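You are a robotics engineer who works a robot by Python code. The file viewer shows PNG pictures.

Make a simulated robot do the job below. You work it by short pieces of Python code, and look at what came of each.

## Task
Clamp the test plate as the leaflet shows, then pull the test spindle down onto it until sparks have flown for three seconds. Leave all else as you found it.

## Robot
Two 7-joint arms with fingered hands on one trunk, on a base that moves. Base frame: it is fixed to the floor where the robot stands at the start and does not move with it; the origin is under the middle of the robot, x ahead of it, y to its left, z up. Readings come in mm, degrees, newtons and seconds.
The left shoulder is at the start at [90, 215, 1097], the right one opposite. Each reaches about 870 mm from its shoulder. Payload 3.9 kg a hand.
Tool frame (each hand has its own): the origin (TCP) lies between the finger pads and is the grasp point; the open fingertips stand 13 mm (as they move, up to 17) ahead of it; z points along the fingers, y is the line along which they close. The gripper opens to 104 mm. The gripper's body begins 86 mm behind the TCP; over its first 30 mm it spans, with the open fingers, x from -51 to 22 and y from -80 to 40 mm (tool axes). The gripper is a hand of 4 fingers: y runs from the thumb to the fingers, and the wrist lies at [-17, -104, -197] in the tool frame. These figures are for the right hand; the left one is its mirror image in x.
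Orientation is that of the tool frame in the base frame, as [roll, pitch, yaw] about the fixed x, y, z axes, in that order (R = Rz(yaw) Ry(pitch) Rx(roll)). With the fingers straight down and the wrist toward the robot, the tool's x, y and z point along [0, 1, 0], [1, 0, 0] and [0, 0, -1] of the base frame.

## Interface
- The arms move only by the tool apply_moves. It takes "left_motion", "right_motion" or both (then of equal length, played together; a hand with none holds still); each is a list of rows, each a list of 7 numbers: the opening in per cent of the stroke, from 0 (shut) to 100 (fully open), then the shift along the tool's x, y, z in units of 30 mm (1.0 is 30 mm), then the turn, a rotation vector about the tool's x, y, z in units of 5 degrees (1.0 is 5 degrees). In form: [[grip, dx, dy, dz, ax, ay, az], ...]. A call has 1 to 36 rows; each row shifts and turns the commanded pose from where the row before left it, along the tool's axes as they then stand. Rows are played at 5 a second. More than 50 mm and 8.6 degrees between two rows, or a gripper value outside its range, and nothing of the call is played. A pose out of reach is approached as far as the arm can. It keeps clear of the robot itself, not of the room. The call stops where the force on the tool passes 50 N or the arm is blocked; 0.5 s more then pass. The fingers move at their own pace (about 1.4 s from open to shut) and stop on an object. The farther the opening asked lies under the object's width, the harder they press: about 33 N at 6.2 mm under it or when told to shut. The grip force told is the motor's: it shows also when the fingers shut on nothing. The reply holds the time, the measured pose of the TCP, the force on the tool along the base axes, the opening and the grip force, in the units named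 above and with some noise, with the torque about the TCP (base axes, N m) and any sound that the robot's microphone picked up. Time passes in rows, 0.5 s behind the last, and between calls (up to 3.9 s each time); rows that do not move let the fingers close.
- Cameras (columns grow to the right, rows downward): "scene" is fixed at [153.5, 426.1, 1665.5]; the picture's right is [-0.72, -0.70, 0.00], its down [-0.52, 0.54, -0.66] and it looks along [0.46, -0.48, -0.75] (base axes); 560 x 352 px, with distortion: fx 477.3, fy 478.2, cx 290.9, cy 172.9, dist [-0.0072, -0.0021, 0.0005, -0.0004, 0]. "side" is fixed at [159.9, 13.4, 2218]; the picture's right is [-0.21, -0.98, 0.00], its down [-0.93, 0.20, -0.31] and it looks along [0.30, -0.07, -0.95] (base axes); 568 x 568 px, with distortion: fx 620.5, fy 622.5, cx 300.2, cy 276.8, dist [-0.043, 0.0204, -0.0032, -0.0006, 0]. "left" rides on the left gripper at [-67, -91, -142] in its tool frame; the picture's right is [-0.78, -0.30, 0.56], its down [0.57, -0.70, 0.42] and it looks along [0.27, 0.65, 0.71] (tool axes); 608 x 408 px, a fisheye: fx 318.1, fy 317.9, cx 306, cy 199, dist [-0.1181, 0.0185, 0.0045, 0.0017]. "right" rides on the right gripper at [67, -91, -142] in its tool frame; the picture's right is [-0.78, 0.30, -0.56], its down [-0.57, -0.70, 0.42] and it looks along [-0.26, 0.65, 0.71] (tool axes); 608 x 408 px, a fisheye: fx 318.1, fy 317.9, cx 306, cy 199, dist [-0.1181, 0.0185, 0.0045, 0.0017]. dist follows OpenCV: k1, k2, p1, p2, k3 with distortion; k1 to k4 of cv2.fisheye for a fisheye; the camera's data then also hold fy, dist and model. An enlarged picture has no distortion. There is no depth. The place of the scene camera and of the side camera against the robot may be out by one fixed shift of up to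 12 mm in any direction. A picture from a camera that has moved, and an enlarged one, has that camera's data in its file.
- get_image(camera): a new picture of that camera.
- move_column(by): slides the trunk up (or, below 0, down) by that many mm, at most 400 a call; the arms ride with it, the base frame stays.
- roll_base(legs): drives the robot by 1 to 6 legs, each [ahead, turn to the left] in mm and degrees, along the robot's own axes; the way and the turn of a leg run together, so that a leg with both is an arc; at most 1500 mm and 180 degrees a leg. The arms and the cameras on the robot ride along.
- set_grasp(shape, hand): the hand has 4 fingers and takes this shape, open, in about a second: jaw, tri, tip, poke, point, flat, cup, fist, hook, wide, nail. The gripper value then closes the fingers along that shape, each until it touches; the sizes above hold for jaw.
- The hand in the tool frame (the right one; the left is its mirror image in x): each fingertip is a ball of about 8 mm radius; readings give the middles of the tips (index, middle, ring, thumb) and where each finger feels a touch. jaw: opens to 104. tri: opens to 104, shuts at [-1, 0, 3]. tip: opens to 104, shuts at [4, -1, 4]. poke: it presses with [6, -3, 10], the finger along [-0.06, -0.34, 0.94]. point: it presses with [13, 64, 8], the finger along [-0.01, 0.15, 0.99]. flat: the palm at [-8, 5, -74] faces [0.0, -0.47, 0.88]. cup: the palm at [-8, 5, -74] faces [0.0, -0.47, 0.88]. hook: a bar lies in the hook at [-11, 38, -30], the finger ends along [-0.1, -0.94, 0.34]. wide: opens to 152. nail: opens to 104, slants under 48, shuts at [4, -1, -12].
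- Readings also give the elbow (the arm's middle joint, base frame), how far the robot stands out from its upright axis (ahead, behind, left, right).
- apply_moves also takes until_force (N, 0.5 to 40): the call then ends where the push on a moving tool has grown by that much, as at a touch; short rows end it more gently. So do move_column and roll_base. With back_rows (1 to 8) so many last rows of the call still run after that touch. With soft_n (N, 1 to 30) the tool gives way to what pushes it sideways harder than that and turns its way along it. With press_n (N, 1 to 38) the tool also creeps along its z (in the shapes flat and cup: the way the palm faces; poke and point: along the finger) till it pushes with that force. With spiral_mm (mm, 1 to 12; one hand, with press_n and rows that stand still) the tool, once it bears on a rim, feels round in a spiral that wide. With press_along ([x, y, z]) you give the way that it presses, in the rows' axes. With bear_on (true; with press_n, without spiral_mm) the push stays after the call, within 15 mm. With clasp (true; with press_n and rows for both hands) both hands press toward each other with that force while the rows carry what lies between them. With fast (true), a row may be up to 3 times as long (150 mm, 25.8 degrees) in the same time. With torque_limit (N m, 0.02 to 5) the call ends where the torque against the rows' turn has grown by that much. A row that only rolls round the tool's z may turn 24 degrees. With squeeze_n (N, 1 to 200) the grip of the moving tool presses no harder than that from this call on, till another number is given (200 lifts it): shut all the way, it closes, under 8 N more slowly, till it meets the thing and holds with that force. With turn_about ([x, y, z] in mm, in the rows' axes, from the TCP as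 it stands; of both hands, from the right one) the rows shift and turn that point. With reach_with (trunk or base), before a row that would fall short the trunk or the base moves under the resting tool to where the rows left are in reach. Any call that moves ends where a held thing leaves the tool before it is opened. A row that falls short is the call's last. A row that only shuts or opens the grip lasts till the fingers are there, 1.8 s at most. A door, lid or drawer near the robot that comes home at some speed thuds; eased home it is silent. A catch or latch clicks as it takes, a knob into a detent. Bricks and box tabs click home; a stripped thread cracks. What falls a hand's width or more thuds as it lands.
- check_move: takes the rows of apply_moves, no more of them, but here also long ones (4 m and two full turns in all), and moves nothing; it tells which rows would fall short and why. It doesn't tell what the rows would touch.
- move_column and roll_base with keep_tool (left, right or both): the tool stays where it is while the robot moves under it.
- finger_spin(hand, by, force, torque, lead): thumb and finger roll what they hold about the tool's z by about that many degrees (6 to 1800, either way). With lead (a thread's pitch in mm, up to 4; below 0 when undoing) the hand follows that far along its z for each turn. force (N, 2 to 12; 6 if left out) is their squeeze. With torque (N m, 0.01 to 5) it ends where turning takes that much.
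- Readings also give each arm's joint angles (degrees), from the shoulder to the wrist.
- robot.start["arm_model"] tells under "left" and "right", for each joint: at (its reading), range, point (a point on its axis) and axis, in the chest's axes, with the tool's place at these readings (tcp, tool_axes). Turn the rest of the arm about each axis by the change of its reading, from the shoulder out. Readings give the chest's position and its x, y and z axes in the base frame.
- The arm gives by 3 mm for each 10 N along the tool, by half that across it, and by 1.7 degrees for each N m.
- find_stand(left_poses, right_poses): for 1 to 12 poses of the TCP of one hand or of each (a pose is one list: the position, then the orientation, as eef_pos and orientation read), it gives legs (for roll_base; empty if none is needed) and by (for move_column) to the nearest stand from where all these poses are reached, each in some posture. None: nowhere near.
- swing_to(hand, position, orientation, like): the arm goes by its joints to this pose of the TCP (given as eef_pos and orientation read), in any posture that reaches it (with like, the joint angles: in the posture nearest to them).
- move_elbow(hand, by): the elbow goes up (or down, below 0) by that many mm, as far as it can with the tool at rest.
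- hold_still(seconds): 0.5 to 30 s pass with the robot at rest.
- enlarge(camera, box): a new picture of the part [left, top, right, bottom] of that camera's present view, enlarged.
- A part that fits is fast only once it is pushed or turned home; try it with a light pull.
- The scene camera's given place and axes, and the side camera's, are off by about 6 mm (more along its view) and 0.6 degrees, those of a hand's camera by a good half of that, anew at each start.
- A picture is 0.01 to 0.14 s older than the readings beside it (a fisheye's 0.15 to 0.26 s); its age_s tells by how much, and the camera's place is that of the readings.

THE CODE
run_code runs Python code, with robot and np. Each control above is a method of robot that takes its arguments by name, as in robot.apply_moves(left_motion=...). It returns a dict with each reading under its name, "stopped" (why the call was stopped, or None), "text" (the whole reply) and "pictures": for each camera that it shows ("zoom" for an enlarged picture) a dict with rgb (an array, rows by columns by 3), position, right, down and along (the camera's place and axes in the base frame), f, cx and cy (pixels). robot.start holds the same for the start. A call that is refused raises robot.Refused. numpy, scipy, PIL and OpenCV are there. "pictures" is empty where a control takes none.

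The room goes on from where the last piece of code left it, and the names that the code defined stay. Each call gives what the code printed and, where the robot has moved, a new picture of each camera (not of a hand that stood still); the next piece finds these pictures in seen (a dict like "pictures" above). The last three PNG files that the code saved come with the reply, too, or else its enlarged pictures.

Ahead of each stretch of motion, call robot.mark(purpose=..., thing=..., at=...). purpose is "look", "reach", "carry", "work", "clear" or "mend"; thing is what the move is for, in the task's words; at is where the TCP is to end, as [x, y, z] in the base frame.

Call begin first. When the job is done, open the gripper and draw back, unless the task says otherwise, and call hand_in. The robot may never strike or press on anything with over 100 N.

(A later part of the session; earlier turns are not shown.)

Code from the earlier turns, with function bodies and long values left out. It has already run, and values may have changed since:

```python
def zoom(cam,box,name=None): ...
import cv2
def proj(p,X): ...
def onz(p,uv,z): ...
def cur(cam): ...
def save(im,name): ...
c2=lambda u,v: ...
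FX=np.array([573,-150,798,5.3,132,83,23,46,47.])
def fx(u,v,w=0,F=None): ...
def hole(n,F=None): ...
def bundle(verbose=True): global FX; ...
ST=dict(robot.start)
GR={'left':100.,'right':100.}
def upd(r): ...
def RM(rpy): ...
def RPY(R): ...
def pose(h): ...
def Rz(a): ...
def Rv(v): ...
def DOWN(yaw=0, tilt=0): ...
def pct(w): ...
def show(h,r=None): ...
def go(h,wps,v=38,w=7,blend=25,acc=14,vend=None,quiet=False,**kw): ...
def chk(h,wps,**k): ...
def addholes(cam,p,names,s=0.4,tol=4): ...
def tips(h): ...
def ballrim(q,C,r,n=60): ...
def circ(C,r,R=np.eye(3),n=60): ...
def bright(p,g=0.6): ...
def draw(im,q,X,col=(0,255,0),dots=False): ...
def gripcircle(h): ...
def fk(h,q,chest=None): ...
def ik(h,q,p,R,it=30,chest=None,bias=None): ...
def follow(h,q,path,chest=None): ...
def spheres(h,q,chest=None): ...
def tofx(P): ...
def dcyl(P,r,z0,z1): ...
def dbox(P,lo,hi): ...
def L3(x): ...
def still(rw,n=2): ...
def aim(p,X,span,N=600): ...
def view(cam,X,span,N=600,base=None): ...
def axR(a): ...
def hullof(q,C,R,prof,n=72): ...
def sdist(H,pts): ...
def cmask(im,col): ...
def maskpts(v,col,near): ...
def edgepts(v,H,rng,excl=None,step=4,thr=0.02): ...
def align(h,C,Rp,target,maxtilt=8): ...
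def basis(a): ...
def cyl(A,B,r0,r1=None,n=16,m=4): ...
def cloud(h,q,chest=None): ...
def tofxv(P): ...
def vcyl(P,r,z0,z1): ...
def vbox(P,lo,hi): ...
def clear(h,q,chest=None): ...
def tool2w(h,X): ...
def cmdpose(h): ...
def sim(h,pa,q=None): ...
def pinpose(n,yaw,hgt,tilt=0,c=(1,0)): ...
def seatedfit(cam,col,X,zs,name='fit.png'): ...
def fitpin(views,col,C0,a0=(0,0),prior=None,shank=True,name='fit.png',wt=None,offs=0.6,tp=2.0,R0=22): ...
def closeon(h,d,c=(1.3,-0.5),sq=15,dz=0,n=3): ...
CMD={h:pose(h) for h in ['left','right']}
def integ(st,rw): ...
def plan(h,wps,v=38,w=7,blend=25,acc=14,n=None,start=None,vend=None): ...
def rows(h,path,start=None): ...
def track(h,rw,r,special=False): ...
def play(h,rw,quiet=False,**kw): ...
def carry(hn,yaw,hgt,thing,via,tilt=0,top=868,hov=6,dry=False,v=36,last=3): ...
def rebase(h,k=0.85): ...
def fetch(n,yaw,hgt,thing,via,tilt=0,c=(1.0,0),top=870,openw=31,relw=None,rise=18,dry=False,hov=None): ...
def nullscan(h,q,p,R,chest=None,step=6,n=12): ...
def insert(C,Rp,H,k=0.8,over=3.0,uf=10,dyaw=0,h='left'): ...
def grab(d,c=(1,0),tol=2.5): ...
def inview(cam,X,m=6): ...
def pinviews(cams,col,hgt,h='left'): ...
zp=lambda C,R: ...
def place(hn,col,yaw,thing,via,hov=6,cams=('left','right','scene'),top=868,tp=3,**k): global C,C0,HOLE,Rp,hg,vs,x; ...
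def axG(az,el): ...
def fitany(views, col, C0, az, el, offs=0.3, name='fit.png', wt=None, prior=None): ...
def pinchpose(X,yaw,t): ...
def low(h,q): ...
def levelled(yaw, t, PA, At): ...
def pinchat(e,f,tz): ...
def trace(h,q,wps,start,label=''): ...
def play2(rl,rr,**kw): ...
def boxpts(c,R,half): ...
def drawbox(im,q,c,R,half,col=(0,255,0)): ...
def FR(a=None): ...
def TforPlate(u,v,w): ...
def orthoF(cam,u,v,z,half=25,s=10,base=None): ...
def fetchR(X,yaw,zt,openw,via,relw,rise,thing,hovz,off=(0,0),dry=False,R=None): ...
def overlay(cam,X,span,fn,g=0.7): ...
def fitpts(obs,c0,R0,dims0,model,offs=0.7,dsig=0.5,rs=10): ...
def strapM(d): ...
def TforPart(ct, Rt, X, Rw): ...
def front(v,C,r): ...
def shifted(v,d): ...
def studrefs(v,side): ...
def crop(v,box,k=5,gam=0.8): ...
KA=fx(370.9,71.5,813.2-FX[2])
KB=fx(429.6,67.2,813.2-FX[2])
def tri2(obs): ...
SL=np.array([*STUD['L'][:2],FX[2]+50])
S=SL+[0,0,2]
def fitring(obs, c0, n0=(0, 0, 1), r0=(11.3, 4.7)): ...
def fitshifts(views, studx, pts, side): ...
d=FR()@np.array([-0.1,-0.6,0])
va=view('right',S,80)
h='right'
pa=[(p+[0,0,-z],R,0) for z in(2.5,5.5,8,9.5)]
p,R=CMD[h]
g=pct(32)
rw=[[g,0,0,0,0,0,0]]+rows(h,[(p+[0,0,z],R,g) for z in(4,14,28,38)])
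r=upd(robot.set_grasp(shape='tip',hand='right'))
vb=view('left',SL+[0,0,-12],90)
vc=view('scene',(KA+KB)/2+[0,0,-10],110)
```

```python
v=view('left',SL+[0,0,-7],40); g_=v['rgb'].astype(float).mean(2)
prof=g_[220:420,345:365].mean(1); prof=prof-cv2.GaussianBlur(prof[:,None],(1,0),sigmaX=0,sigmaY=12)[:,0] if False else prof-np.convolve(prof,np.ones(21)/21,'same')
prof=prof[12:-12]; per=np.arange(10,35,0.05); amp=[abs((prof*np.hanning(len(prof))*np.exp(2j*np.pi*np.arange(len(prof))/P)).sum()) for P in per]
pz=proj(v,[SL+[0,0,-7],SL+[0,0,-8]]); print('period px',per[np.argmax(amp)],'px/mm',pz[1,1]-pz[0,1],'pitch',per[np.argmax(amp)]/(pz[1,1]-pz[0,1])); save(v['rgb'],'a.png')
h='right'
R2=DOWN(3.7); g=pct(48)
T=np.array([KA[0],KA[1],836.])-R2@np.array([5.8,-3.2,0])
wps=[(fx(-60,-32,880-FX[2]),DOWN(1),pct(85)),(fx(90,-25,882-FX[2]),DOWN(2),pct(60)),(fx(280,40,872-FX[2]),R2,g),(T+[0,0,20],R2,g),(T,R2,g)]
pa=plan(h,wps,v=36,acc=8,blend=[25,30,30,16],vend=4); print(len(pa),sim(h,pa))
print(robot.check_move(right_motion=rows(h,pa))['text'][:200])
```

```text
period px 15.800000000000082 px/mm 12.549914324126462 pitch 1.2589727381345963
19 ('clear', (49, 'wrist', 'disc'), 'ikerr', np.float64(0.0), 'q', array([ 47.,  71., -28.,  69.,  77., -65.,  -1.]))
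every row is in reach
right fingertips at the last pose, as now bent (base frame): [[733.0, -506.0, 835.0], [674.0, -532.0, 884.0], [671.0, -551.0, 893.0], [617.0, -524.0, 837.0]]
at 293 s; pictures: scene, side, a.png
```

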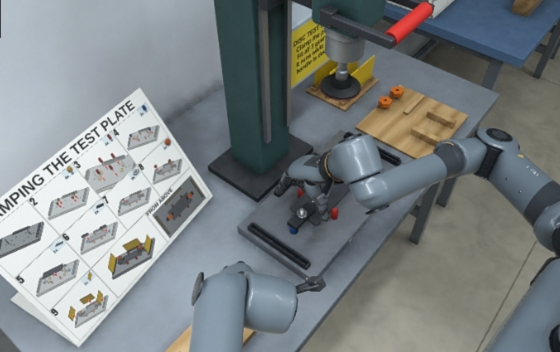

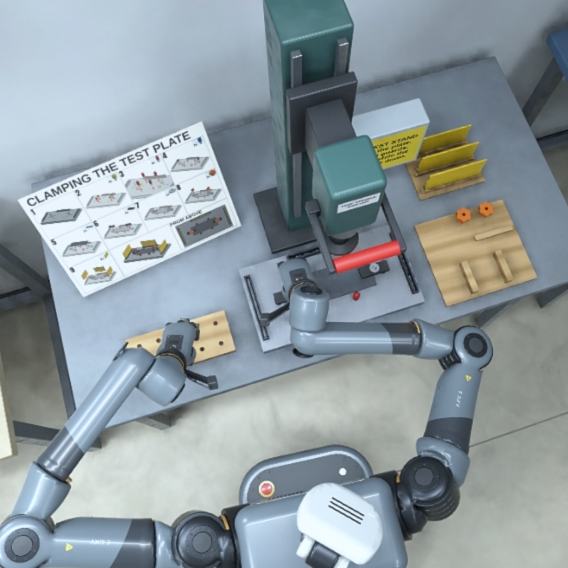

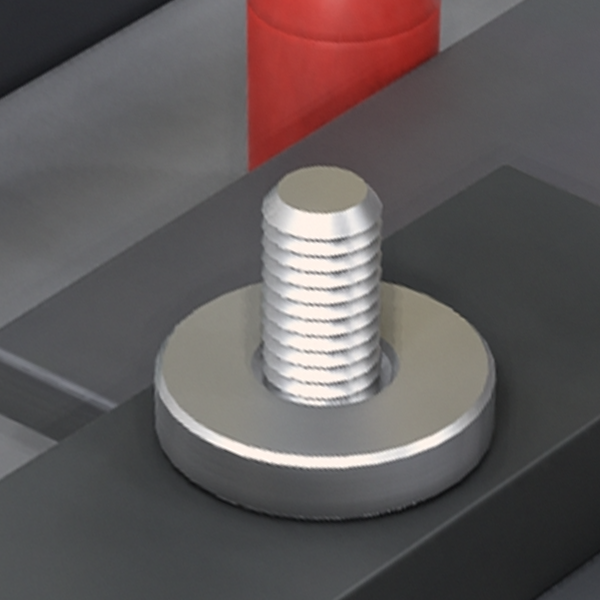

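```python
r=play(h,still(rows(h,pa),2))
X=KA+[0,0,5]
va=view('right',X,110); vb=view('scene',X,110); vc=view('side',X,110)
save(bright(va,0.8),'a.png'); save(bright(vb,0.8),'b.png'); save(bright(vc,0.8),'c.png')
```

```text
right t 296.9 pos [ 676.4 -521.7  838.2] rpy [-179.8    0.4   93.4] F [-0.1  1.   0. ] w 47.2 gf 0.0 | stop None
    left_mean force: [-0.19, 0.05, 0.04]
    right_mean force: [-0.32, 0.37, -0.51]
    right_fingertips: [[10.7, 31.5, 3.9], [-10.3, -3.4, -46.3], [-29.9, -7.2, -54.1], [-0.3, -33.0, 2.9]]
    right joints allow a turn about the tool's z of: [110.0, -30.0]
    meas-cmd [-1.61 -1.55  1.54]
at 297 s; pictures: scene, right, side, a.png, b.png, c.png
```

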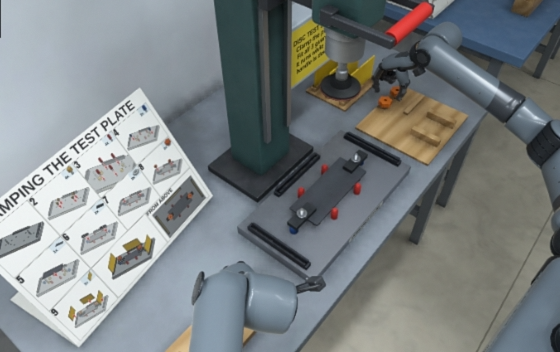

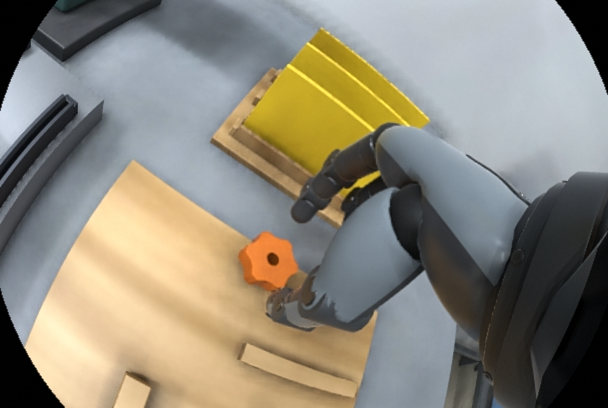

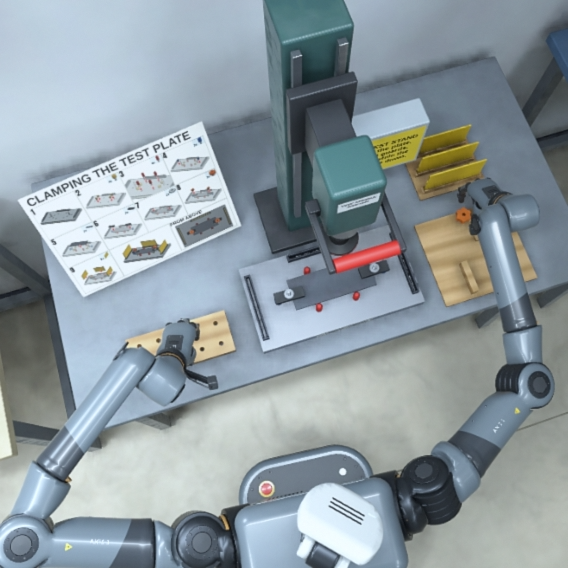

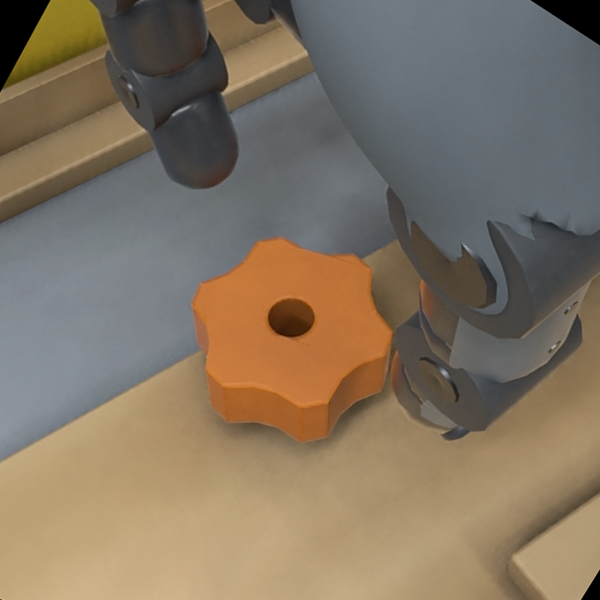

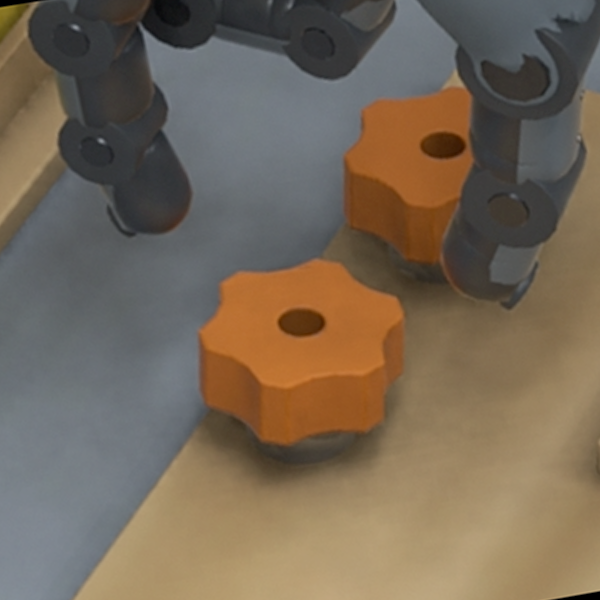

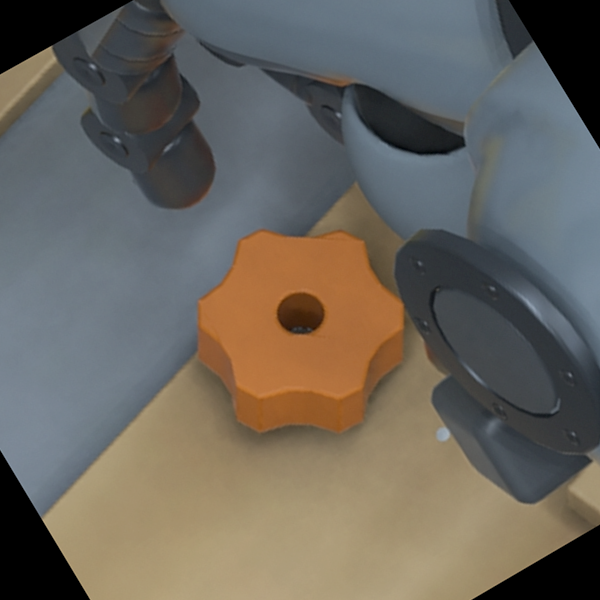

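```python
p,R=pose('right')
I,e1=tri2([(vc,(176,170)),(vb,(151,196)),(va,(197,149))]); K,e3=tri2([(vc,(300.5,313)),(vb,(301.5,322)),(va,(291,317))])
print(R.T@(I-p),e1,R.T@(K-p),e3,'K-I',R.T@(K-I))
ft=np.array(ST['right_fingertips']); mid=(ft[0]+ft[3])/2
print('K rel mid',R.T@(K-I)+ft[0]-mid)
for v,i,k in((va,(197,149),(291,317)),(vb,(151,196),(301.5,322)),(vc,(176,170),(300.5,313))):
    print(R.T@(onz(v,k,813.2)-onz(v,i,833.5))+ft[0]-mid)
print('scene thumb',R.T@(onz(vb,(301.5,322),813.2)-onz(vb,(482,261),834.5))+ft[3]-mid)
print('true tool by right cam',R.T@(onz(va,(291,317),813.2)-p)+[-1,2.5,-1]-mid)
```

```text
[10.65 28.13  3.4 ] [1.34, 0.14, 1.22] [ 9.51 -1.46 23.35] [0.82, 0.43, 0.79] K-I [ -1.14 -29.58  19.94]
K rel mid [ 4.36  2.67 20.44]
[ 3.65  3.19 20.91]
[ 4.    2.46 20.92]
[ 4.75  2.78 20.91]
scene thumb [ 0.71  1.19 20.64]
true tool by right cam [ 3.5   3.04 20.53]
at 297 s; pictures: none, as the robot has not moved
```

```python
h='right'
rebase(h); p,R=pose(h); R2=DOWN(3.7); g=GR[h]
T=p+R@np.array([2.9,2.4,0]); T[2]=p[2]-27
robot.mark(purpose='reach',thing='star knob',at=L3(T))
r=go(h,[([T[0],T[1],T[2]+16],R2,g),(T,R2,g)],v=8,acc=4,blend=6,until_force=4)
if r['stopped'] is None:
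    r=play(h,[[0,0,0,0,0,0,0]]*2,squeeze_n=10)
X=KA+[0,0,-3]
va=view('right',X,100); vb=view('scene',X,100)
save(bright(va,0.8),'a.png'); save(bright(vb,0.8),'b.png')
```

```text
right t 298.5 pos [ 679.  -518.   811.1] rpy [179.8   0.   93.5] F [-0.5 -0.6 -0.3] w 47.2 gf 0.0 | stop None
    right_fingertips: [[10.7, 31.5, 3.9], [-10.3, -3.4, -46.3], [-29.9, -7.2, -54.1], [-0.3, -33.0, 2.9]]
    right joints allow a turn about the tool's z of: [110.0, -30.0]
    meas-cmd [ 0.26  0.46 -0.07]
right t 299.8 pos [ 678.9 -518.2  811. ] rpy [179.8   0.   93.5] F [ 0.  -0.4  0.3] w 33.6 gf 10.3 | stop None
    left_mean force: [0.08, 0.14, 0.0]
    right_mean force: [0.06, 0.06, 0.09]
    right_fingertips: [[9.0, 22.9, 4.7], [-10.7, -2.8, -48.8], [-31.0, -7.5, -56.8], [-1.2, -24.6, 1.9]]
    right_touch: [[7.1, 17.8, 4.3], -, -, [0.6, -18.6, 2.7]]
    right joints allow a turn about the tool's z of: [110.0, -30.0]
    meas-cmd [ 0.11  0.18 -0.12]
at 300 s; pictures: scene, right, side, a.png, b.png
```

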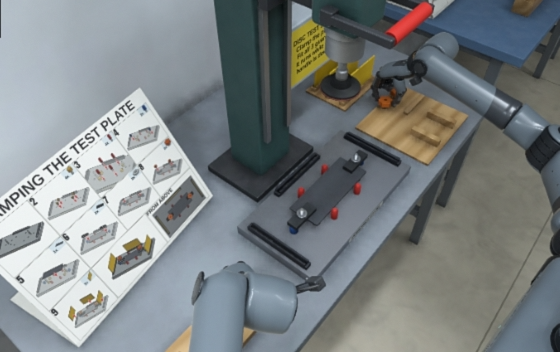

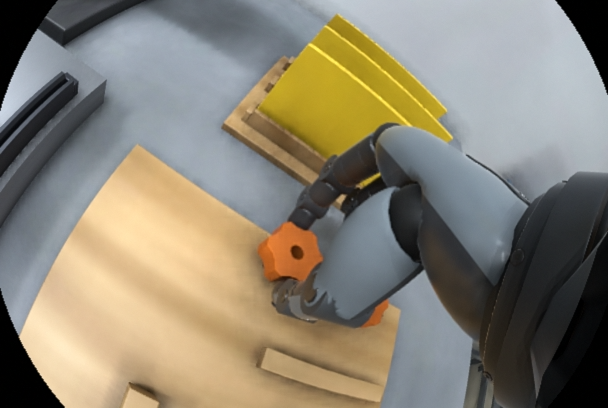

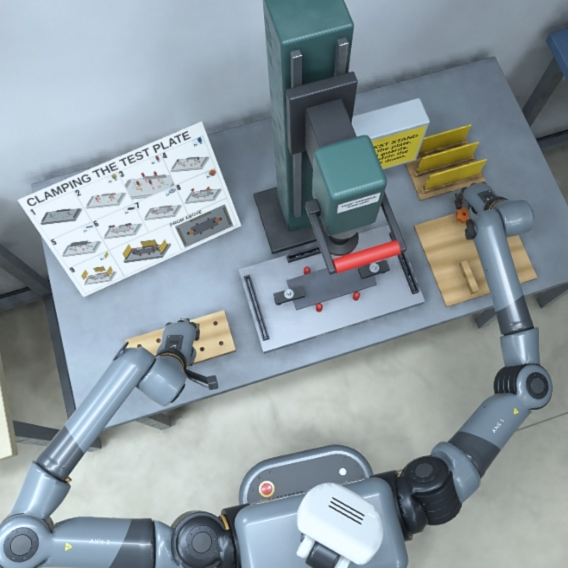

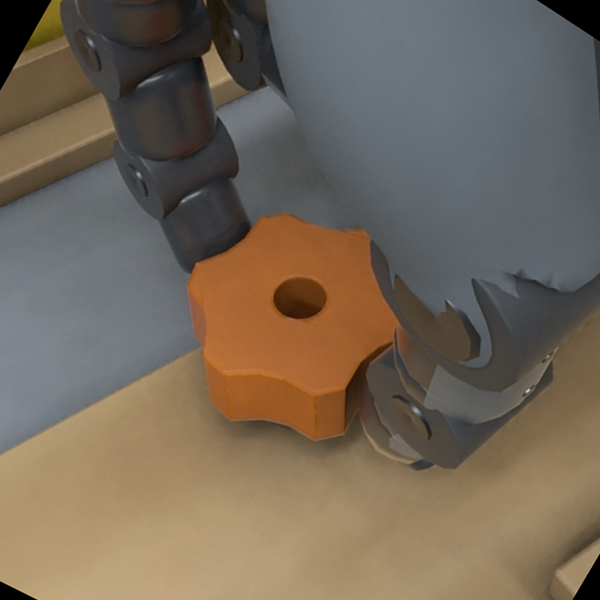

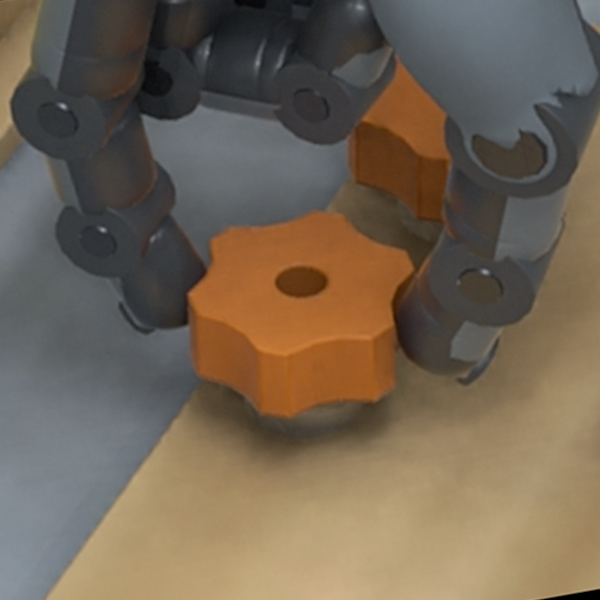

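```python
h='right'
p,R=pose(h); ct=R.T@(onz(va,(300,297.5),813.2)-p); print(ct)
rebase(h); p0,R0=CMD[h]; R2=DOWN(0)
ct=np.array([5.0,-3.0,-2.0])
T=SL+[0,0,25.6+4.5]-R2@ct
lift=[(p0+[0,0,z],R0,0) for z in(3,9)]
wps=[(p0+[0,0,42],R0,0),(fx(220,-10,876-FX[2]),DOWN(2),0),(fx(100,-42,880-FX[2]),R2,0),(fx(-40,-36,886-FX[2]),R2,0),(T+[0,0,7],R2,0),(T,R2,0)]
pa=lift+plan(h,wps,v=30,acc=6,blend=[20,30,30,30,6],vend=3,start=(lift[-1][0],R0)); print(len(pa),sim(h,pa))
robot.mark(purpose='carry',thing='star knob',at=L3(T))
assert sim(h,pa)[1][0]>15
r=play(h,still(rows(h,pa),2))
S=SL+[0,0,10]
va=view('right',S,90); vb=view('left',S,90); vc=view('scene',S,90)
save(bright(va,0.8),'a.png'); save(bright(vb,0.8),'b.png'); save(bright(vc,0.8),'c.png')
```

```text
[ 5.48 -5.01 -2.22]
25 ('clear', (52, 'wrist', 'disc'), 'ikerr', np.float64(0.0), 'q', array([ 64.,  48., -51., 121.,  48., -96.,  74.]))
right t 305.4 pos [561.4 -51.1 883.8] rpy [-179.9   -0.4   90.1] F [ 0.5 -0.8 -0.2] w 31.7 gf 9.9 | stop None
    left_mean force: [0.27, 0.21, -0.34]
    right_mean force: [-0.06, 0.74, -0.83]
    right_fingertips: [[9.0, 22.9, 4.7], [-10.7, -2.0, -57.6], [-30.1, -5.6, -64.0], [0.1, -25.9, 3.1]]
    right_touch: [[6.7, 17.5, 4.4], -, -, [1.6, -18.4, 3.2]]
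    right joints allow a turn about the tool's z of: [130.0, -230.0]
    meas-cmd [-1.21 -0.    0.77]
at 305 s; pictures: scene, right, side, a.png, b.png, c.png
```

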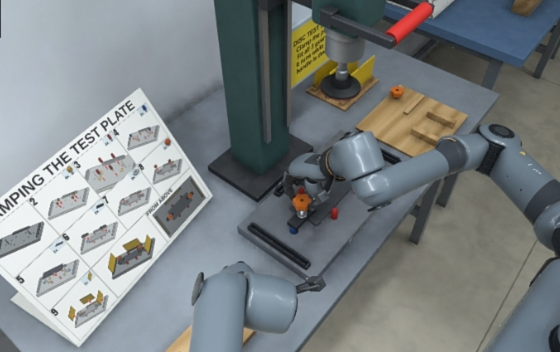

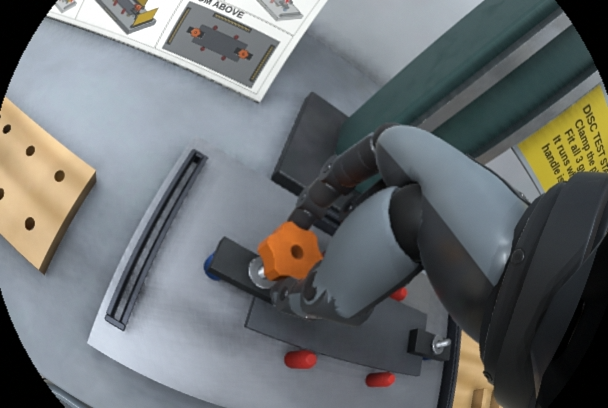

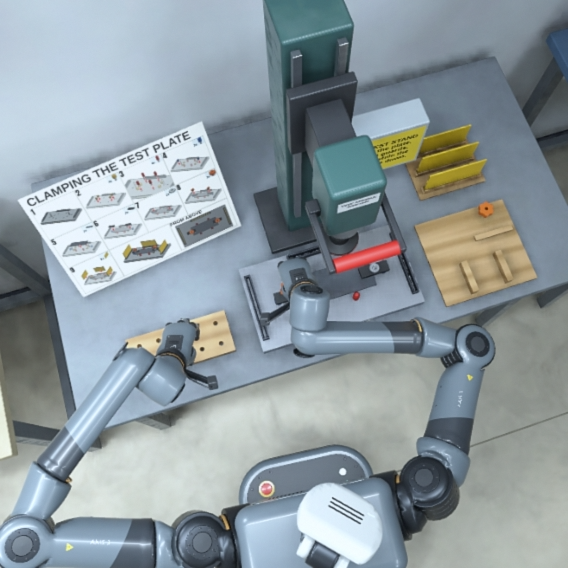

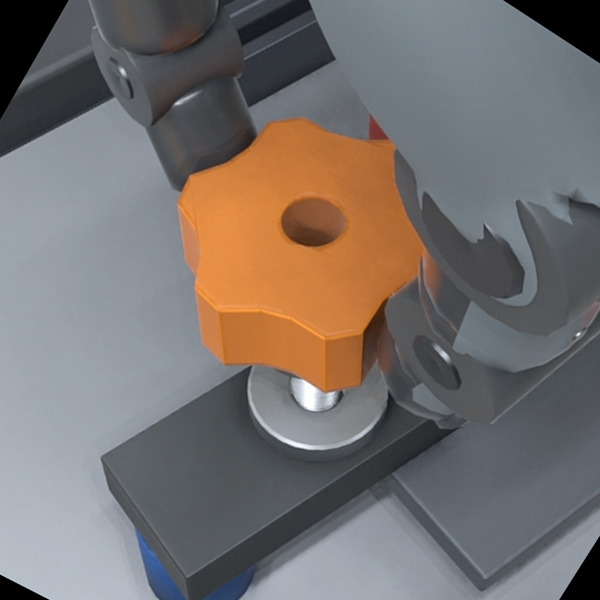

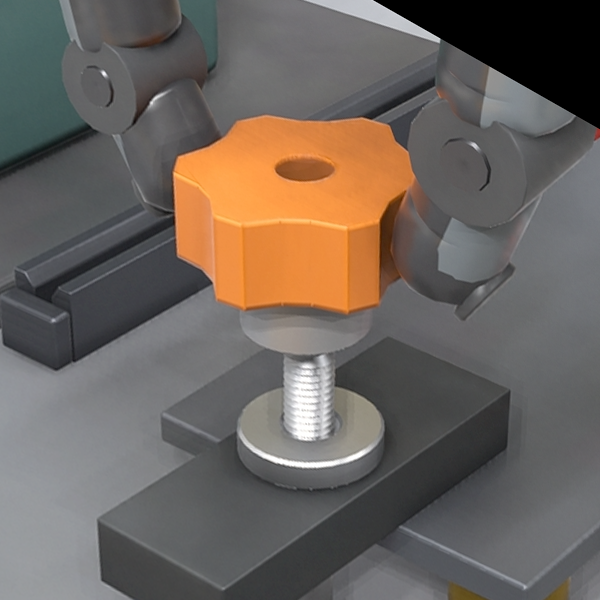

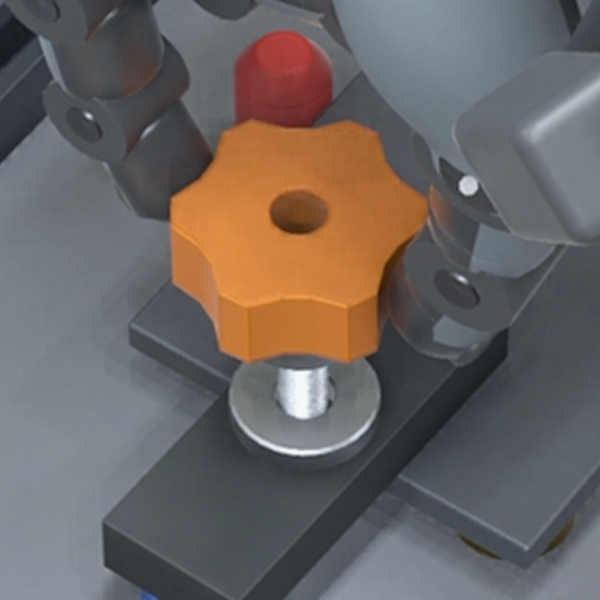

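```python
def refshift(v,X,uv): return shifted(v,np.array(uv)-proj(v,[X])[0])
WL=SL+[0,0,-14]
sa,sb,sc=refshift(va,WL,(316,391)),refshift(vb,WL,(309.5,426)),refshift(vc,WL,(303.5,396))
o=[(sa,(313.5,221)),(sb,(305,169)),(sc,(299,211))]
X,e=tri2(o); print('top rel stud top',FR().T@(X-SL),e)
for v,uv in o: print([FR().T@(onz(v,uv,SL[2]+z)-SL) for z in(29,30,31)])
im=bright(vb,0.8)
for zz,rad in((0,19),(-14,19),(-25.6,9.7),(0,4.3)):
    th=np.radians(np.arange(0,360,6)); uv=proj(sb,X+np.c_[rad*np.cos(th),rad*np.sin(th),zz+0*th]); cv2.polylines(im,[uv.astype(np.int32)],True,(0,255,0),1)
uv=proj(sb,SL+np.c_[3.1*np.cos(th),3.1*np.sin(th),0*th]); cv2.polylines(im,[uv.astype(np.int32)],True,(255,0,0),1)
save(im,'a.png')
```

```text
top rel stud top [ 0.18  0.94 30.45] [0.09, 0.06, 0.1]
[array([ 0.96,  1.86, 29.  ]), array([ 0.5 ,  1.24, 30.  ]), array([ 0.03,  0.61, 31.  ])]
[array([ 2.39,  2.86, 29.  ]), array([ 0.88,  1.59, 30.  ]), array([-0.63,  0.32, 31.  ])]
[array([ 1.02,  1.56, 29.  ]), array([ 0.37,  1.09, 30.  ]), array([-0.28,  0.62, 31.  ])]
at 305 s; pictures: a.png
```

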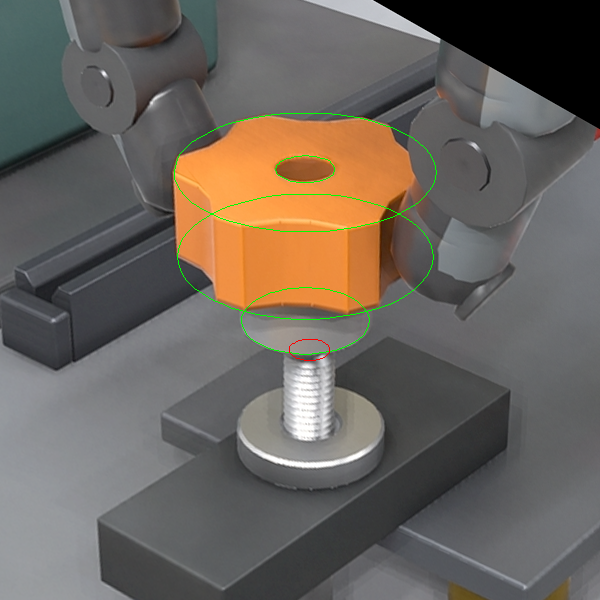

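```python
h='right'
rebase(h,0.5); p,R=CMD[h]; d=FR()@np.array([-0.2,-0.9,0])
robot.mark(purpose='carry',thing='star knob',at=L3(p+d+[0,0,-7]))
pa=[(p+d+[0,0,-z],R,0) for z in(1.5,3.2,4.5,5.6,6.6,7.6,8.6,9.6,10.6,11.6,12.6,13.6)]
r=play(h,rows(h,pa),until_force=3)
va=view('right',S,90); vb=view('left',S,90); vc=view('scene',S,90)
save(bright(va,0.8),'a.png'); save(bright(vb,0.8),'b.png'); save(bright(vc,0.8),'c.png')
```

```text
right t 308.0 pos [561.9 -50.  871.2] rpy [-179.9   -0.4   90.1] F [-0.2 -0.8 -1.2] w 31.7 gf 9.6 | stop None
    right_fingertips: [[9.0, 22.9, 4.7], [-10.7, -2.0, -57.6], [-30.1, -5.6, -64.0], [0.1, -25.9, 3.1]]
    right_touch: [[7.7, 18.0, 3.5], -, -, [1.2, -19.4, 2.4]]
    right joints allow a turn about the tool's z of: [130.0, -230.0]
    meas-cmd [0.57 0.69 0.97]
at 308 s; pictures: scene, right, side, a.png, b.png, c.png
```

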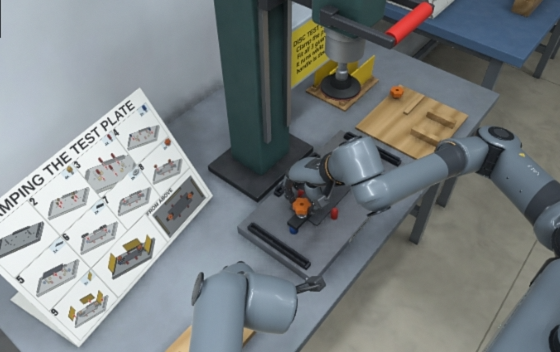

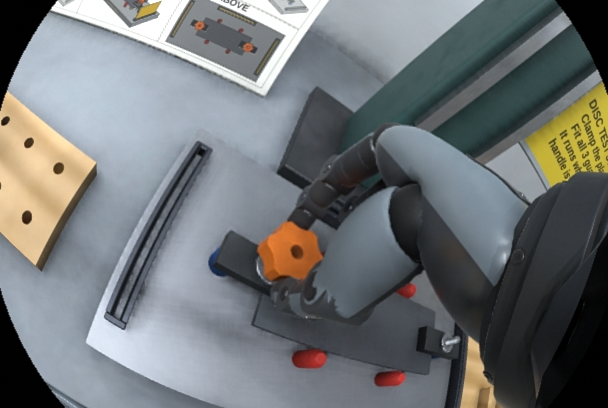

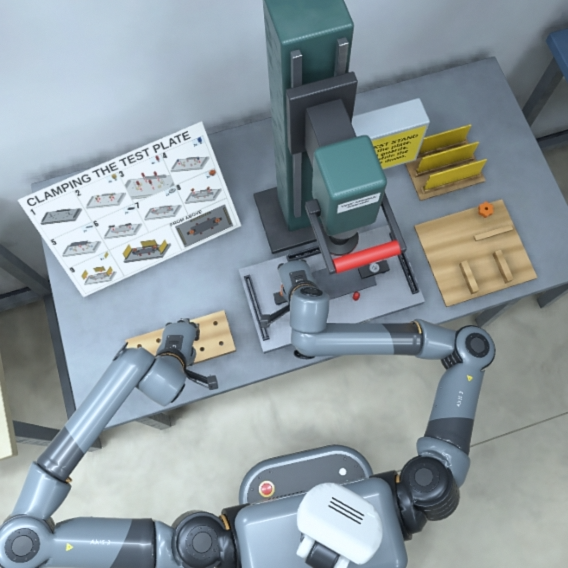

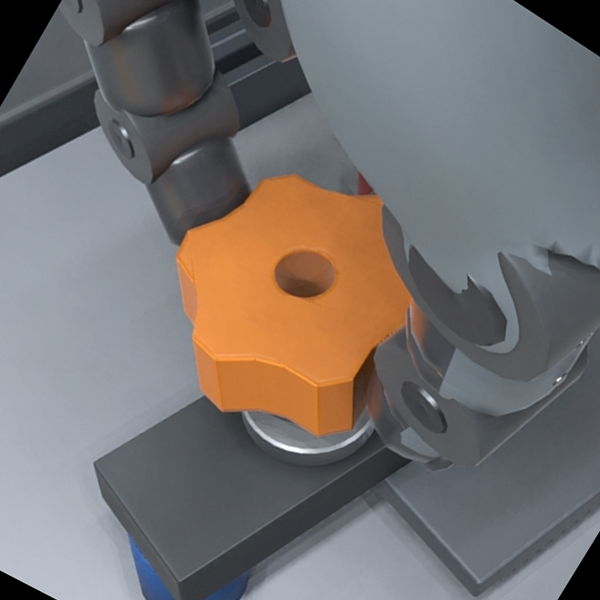

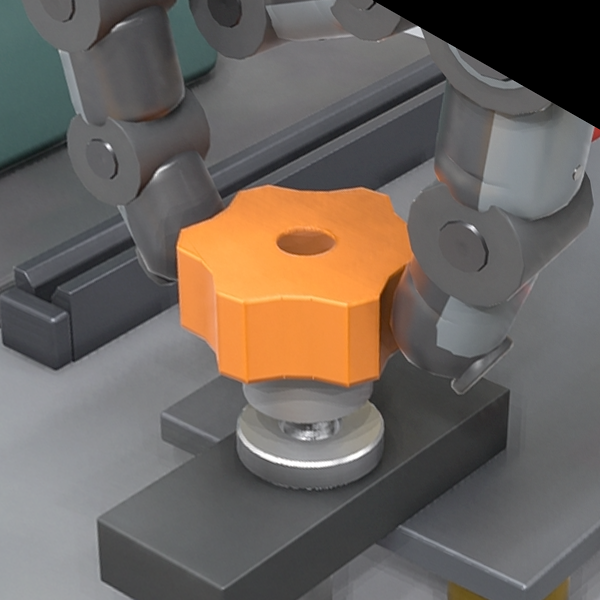

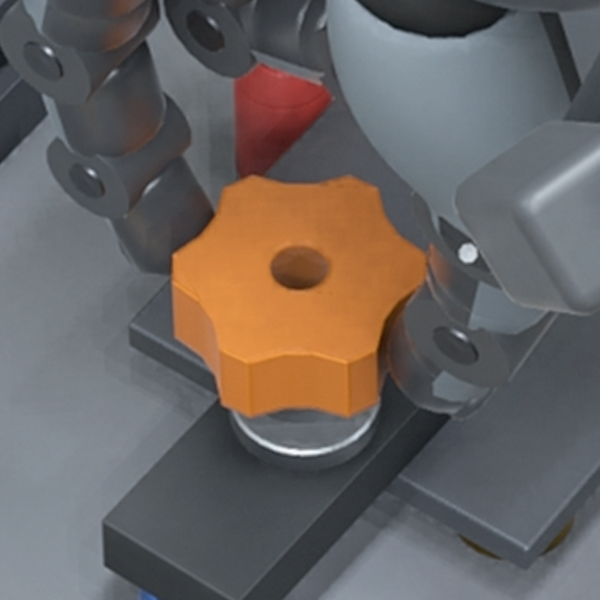

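```python
h='right'
p,R=CMD[h]
robot.mark(purpose='carry',thing='star knob',at=L3(p+[0,0,-3]))
pa=[(p+[0,0,-z],R,0) for z in np.arange(0.8,7.3,0.8)]
r=play(h,rows(h,pa),until_force=3)
vb=view('left',S,90); save(bright(vb,0.8),'b.png')
```

```text
right t 309.5 pos [560.9 -51.2 869.9] rpy [-180.    -0.4   90.2] F [ 0.1 -0.6  1.1] w 32.6 gf 10.3 | stop stopped in row 5 (right hand): the force on the tool changed by as much as was asked; the commanded pose now lies on the row's line, as far along as the tool got
    right_fingertips: [[9.0, 22.9, 4.7], [-10.7, -2.0, -57.6], [-30.1, -5.6, -64.0], [1.0, -24.6, 3.4]]
    right_touch: [[7.0, 17.6, 4.0], -, -, [3.7, -18.6, 2.1]]
    right joints allow a turn about the tool's z of: [130.0, -230.0]
    stopped in row 5 (right hand): the force on the tool changed by as much as was asked; the commanded pose now lies on the row's line, as far along as the tool got
    meas-cmd [0. 0. 0.]
at 309 s; pictures: scene, side, b.png
```

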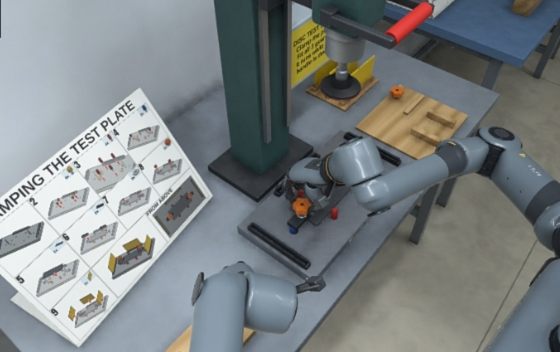

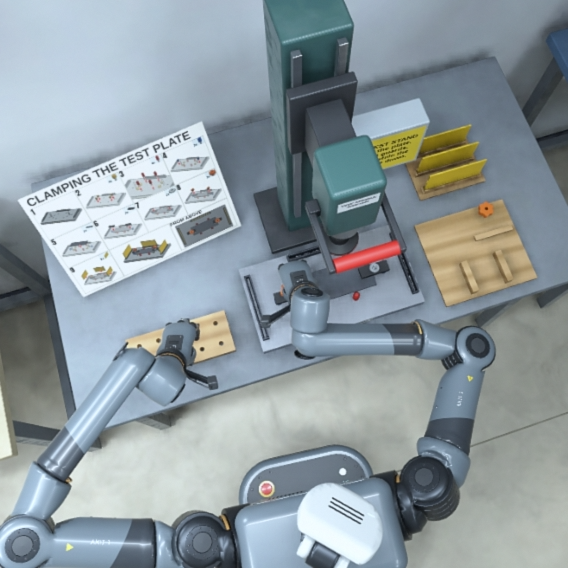

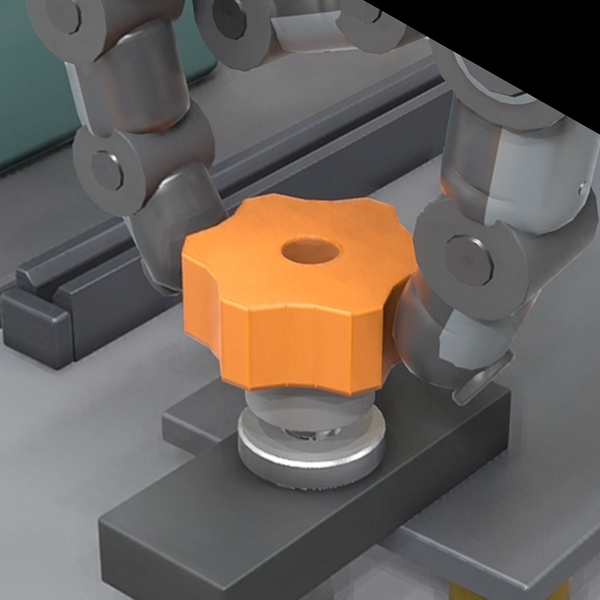

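```python
z=zoom('side',[20,125,245,300],'a.png'); z=zoom('scene',[0,85,215,350],'b.png'); z=zoom('scene',[95,170,165,240],'c.png')
```

```text
at 309 s; pictures: a.png, b.png, c.png
```

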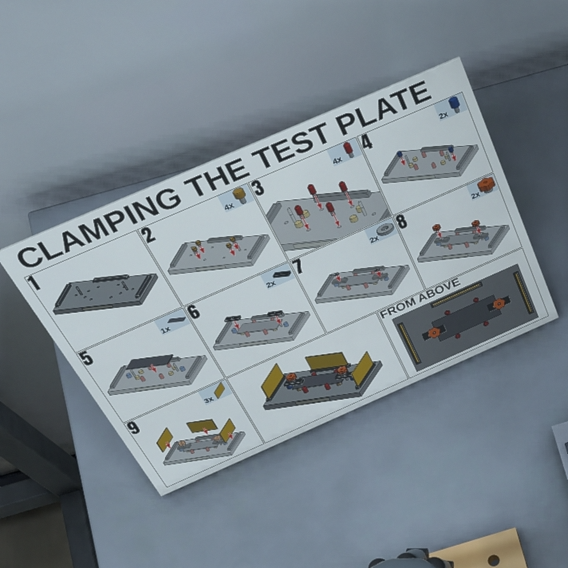

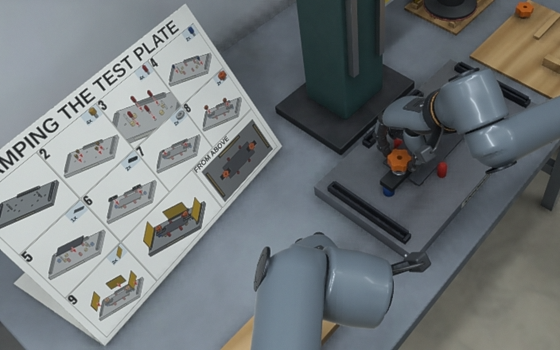

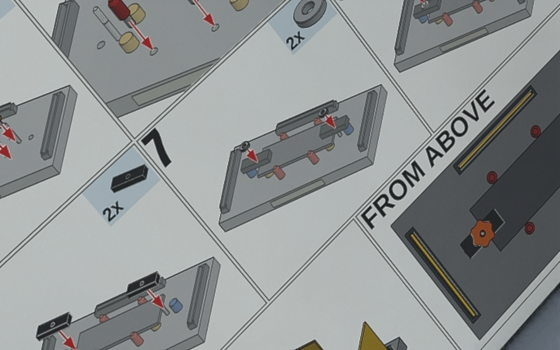

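```python
h='right'
robot.mark(purpose='work',thing='star knob',at=L3(pose(h)[0]+[0,0,-5]))
r=upd(robot.finger_spin(hand='right',by=400,force=6,torque=0.15,lead=1.25)); CMD[h]=pose(h)
print(r['text'][:1500])
vb=view('left',S,90); save(bright(vb,0.8),'b.png')
```

```text
t: 355.4
left_eef_pos: [476.6, 188.8, 874.6]
left_orientation: [179.6, 0.0, 78.5]
left_wrist_force: [0.9, 0.1, 0.6]
left_mean force: [0.06, 0.0, 0.03]
left_wrist_torque: [-0.01, 0.0, -0.01]
left_gripper_width: 28.4
left_finger_force: 0.0
left_shape: tri
left_fingertips: [[-8.6, 22.0, 4.3], [11.3, 21.4, 2.4], [30.3, -6.9, -54.1], [-0.3, -22.9, 3.0]]
left_joint angles: [93.0, 100.2, -82.5, 126.8, -94.9, 55.8, -138.8]
left_elbow: [154.6, 483.1, 1110.3]
right_eef_pos: [561.2, -45.8, 867.1]
right_orientation: [-179.3, 0.2, 50.0]
right_wrist_force: [0.0, 0.1, -0.8]
right_mean force: [0.0, -0.09, 0.37]
right_wrist_torque: [-0.02, 0.02, 0.0]
right_gripper_width: 43.1
right_finger_force: 0.2
right_shape: tip
right_fingertips: [[8.7, 29.4, 5.3], [-11.1, -4.2, -45.7], [-30.3, -7.6, -53.3], [-0.2, -31.0, 3.1]]
right_joint angles: [94.8, 47.7, -81.3, 113.5, 69.9, -101.9, 122.9]
right_elbow: [355.0, -324.3, 1079.8]
trunk travel left (down, up): [-450.0, 490.0]
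robot x, y, heading: [-2.5, -0.7, 0.1]
stands out: [615.0, 235.0, 562.0, 388.0]
chest position: [0.2, 0.0, 998.6]
chest axes: [[1.0, 0.0, -0.0002], [0.0, 1.0, -0.0001], [0.0002, 0.0001, 1.0]]
fingers rolled: 400.0
strokes: 7
at 355 s; pictures: scene, right, side, b.png
```

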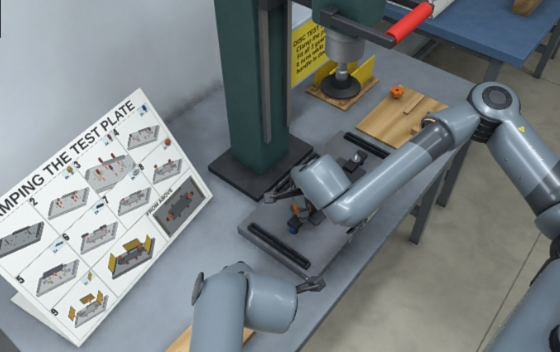

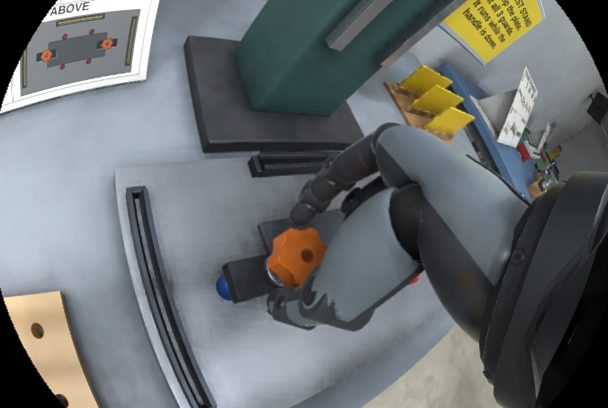

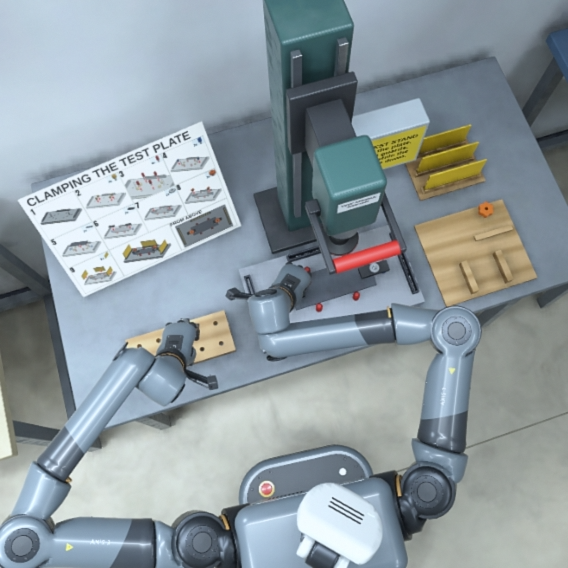

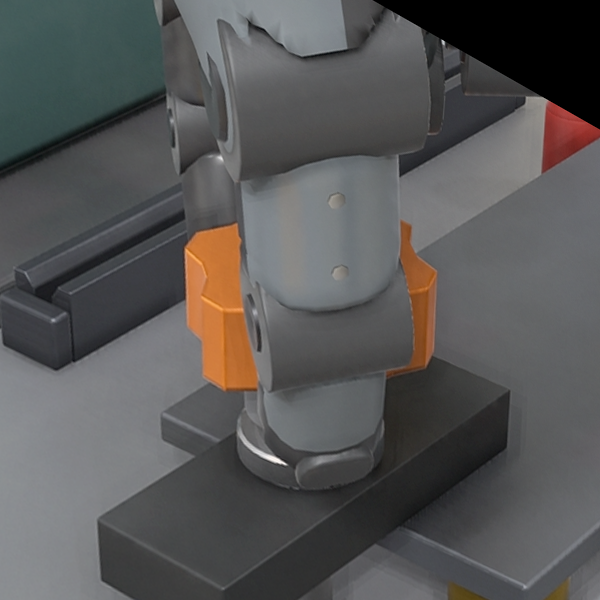

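```python
va=view('right',S,90); vc=view('scene',S,90); vd=view('side',S,90)
save(bright(va,0.8),'a.png'); save(bright(vc,0.8),'c.png')
for k in robot.start['arm_model']['right']:
    print(k if isinstance(k,dict) else (k,robot.start['arm_model']['right'][k]))
```

```text
('at', [-34.42, 58.37, 55.55, 135.37, 78.32, -83.61, 10.92])
('range', [[-66.0, 170.0], [-23.0, 147.0], [-147.0, 147.0], [2.0, 144.0], [-164.0, 164.0], [-115.0, 115.0], [-172.0, 172.0]])
('point', [[69.9, -153.4, 0.1], [58.2, -221.8, 3.5], [21.3, -292.3, -31.0], [-41.7, -473.3, -102.6], [58.0, -481.6, -50.1], [263.5, -498.4, 72.5], [296.6, -498.4, 28.6]])
('axis', [[0.0, -0.9553, 0.2957], [-0.8249, 0.1671, 0.5399], [-0.4255, -0.8125, -0.3985], [-0.4698, -0.1781, 0.8646], [0.8462, 0.1883, 0.4985], [0.1513, -0.9819, 0.1141], [0.602, 0.0, -0.7985]])
('slides', [False, False, False, False, False, False, False])
('tcp', [367.9, -481.6, -124.0])
('tool_axes', [[0.0, 1.0, 0.0], [1.0, 0.0, 0.0002], [0.0002, 0.0, -1.0]])
at 355 s; pictures: a.png, c.png
```

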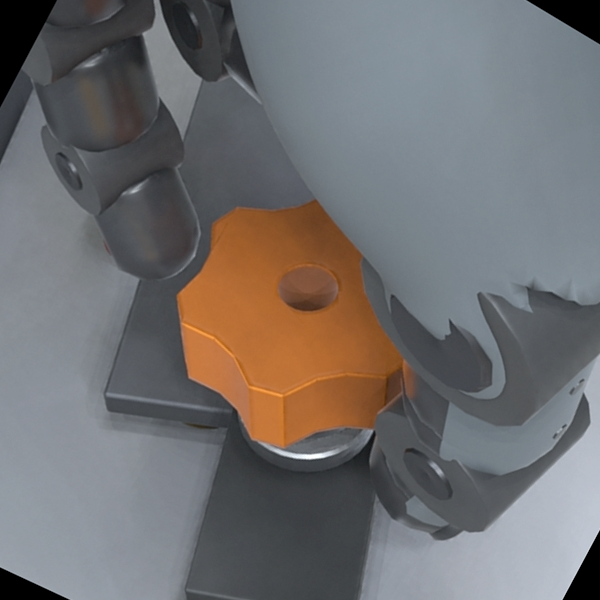

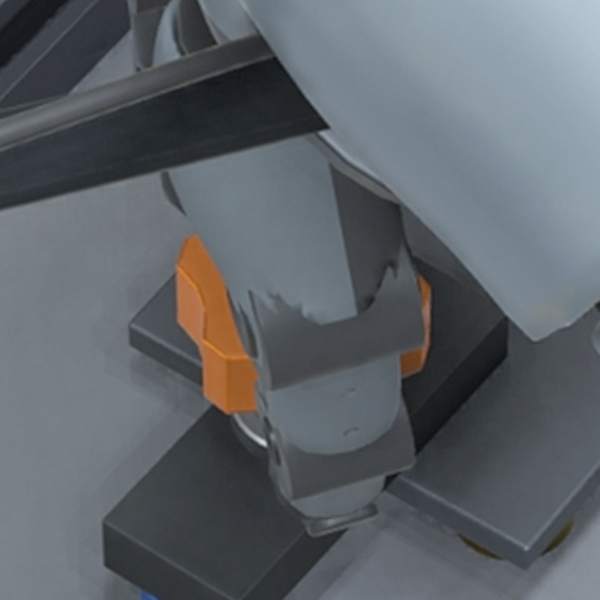

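```python
sb=refshift(vb,WL,(309.5,426))
def zat(v,uv,S_,rad=0.):
    # height at which the pixel's ray is rad from the stud axis (near side)
    zs=np.arange(855,885,0.02); P0=onz(v,uv,855.); P1=onz(v,uv,885.); P=P0+(P1-P0)*((zs-855)/30)[:,None]; d=np.linalg.norm(P[:,:2]-S_[:2],axis=1)
    if rad==0: k=d.argmin(); return zs[k],d[k]
    k0=d.argmin(); k=k0+np.abs(d[k0:]-rad).argmin(); q=FR().T@(P[k]-S_); return zs[k],np.degrees(np.arctan2(q[1],q[0]))
print('before',zat(sb,(310,250.5),SL),[zat(sb,uv,SL,18.9) for uv in((221,305),(250,311),(353,315),(383,309))])
print('after',[zat(sb,uv,SL,18.9) for uv in((202,296),(223,309))])
sa=refshift(va,WL,(308,399)); print(zat(sa,(308,287),SL))
save(crop(vb,(170,210,450,500),3),'b.png')
p,R=pose('right'); q=ST['right_joint angles']; print(clear('right',q))
C0=p+R@np.array([4.3,-0.7,0])
for yw in(-100,-80,-60,-40,-20,0,15,30):
    Rr=DOWN(yw); pa=[(C0-DOWN(y)@np.array([4.3,-0.7,0]),DOWN(y)) for y in np.linspace(-40,yw,8)]; print(yw,sim('right',pa))
```

```text
before (np.float64(871.9399999999846), np.float64(0.0752312860025472)) [(np.float64(870.9199999999855), np.float64(177.97456736309243)), (np.float64(871.6399999999849), np.float64(-166.52882295689932)), (np.float64(871.539999999985), np.float64(-121.28499958800167)), (np.float64(871.2599999999852), np.float64(-106.73400937955783))]
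after [(np.float64(870.4999999999859), np.float64(164.82312362891008)), (np.float64(870.399999999986), np.float64(179.09978911810418))]
(np.float64(870.0199999999863), np.float64(0.002928217339140022))
(100, 'fore', 'disc')
-100 ('clear', (61, 'fore', 'disc'), 'ikerr', np.float64(0.0), 'q', array([ 107.,   30.,  -91.,   84.,  106., -115.,  170.]))
-80 ('clear', (70, 'fore', 'disc'), 'ikerr', np.float64(0.0), 'q', array([ 101.,   35.,  -85.,   95.,   91., -115.,  156.]))
-60 ('clear', (86, 'fore', 'disc'), 'ikerr', np.float64(0.0), 'q', array([  96.,   41.,  -81.,  105.,   77., -112.,  140.]))
-40 ('clear', (101, 'fore', 'disc'), 'ikerr', np.float64(0.0), 'q', array([  95.,   48.,  -82.,  114.,   69., -102.,  123.]))
-20 ('clear', (83, 'wrist', 'disc'), 'ikerr', np.float64(0.0), 'q', array([ 93.,  55., -82., 120.,  63., -90., 106.]))
0 ('clear', (61, 'wrist', 'disc'), 'ikerr', np.float64(0.0), 'q', array([ 90.,  61., -81., 123.,  61., -76.,  87.]))
15 ('clear', (44, 'wrist', 'disc'), 'ikerr', np.float64(0.0), 'q', array([ 89.,  65., -80., 123.,  63., -66.,  71.]))
30 ('clear', (28, 'wrist', 'disc'), 'ikerr', np.float64(0.0), 'q', array([ 88.,  67., -79., 122.,  70., -57.,  52.]))
at 355 s; pictures: b.png
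```

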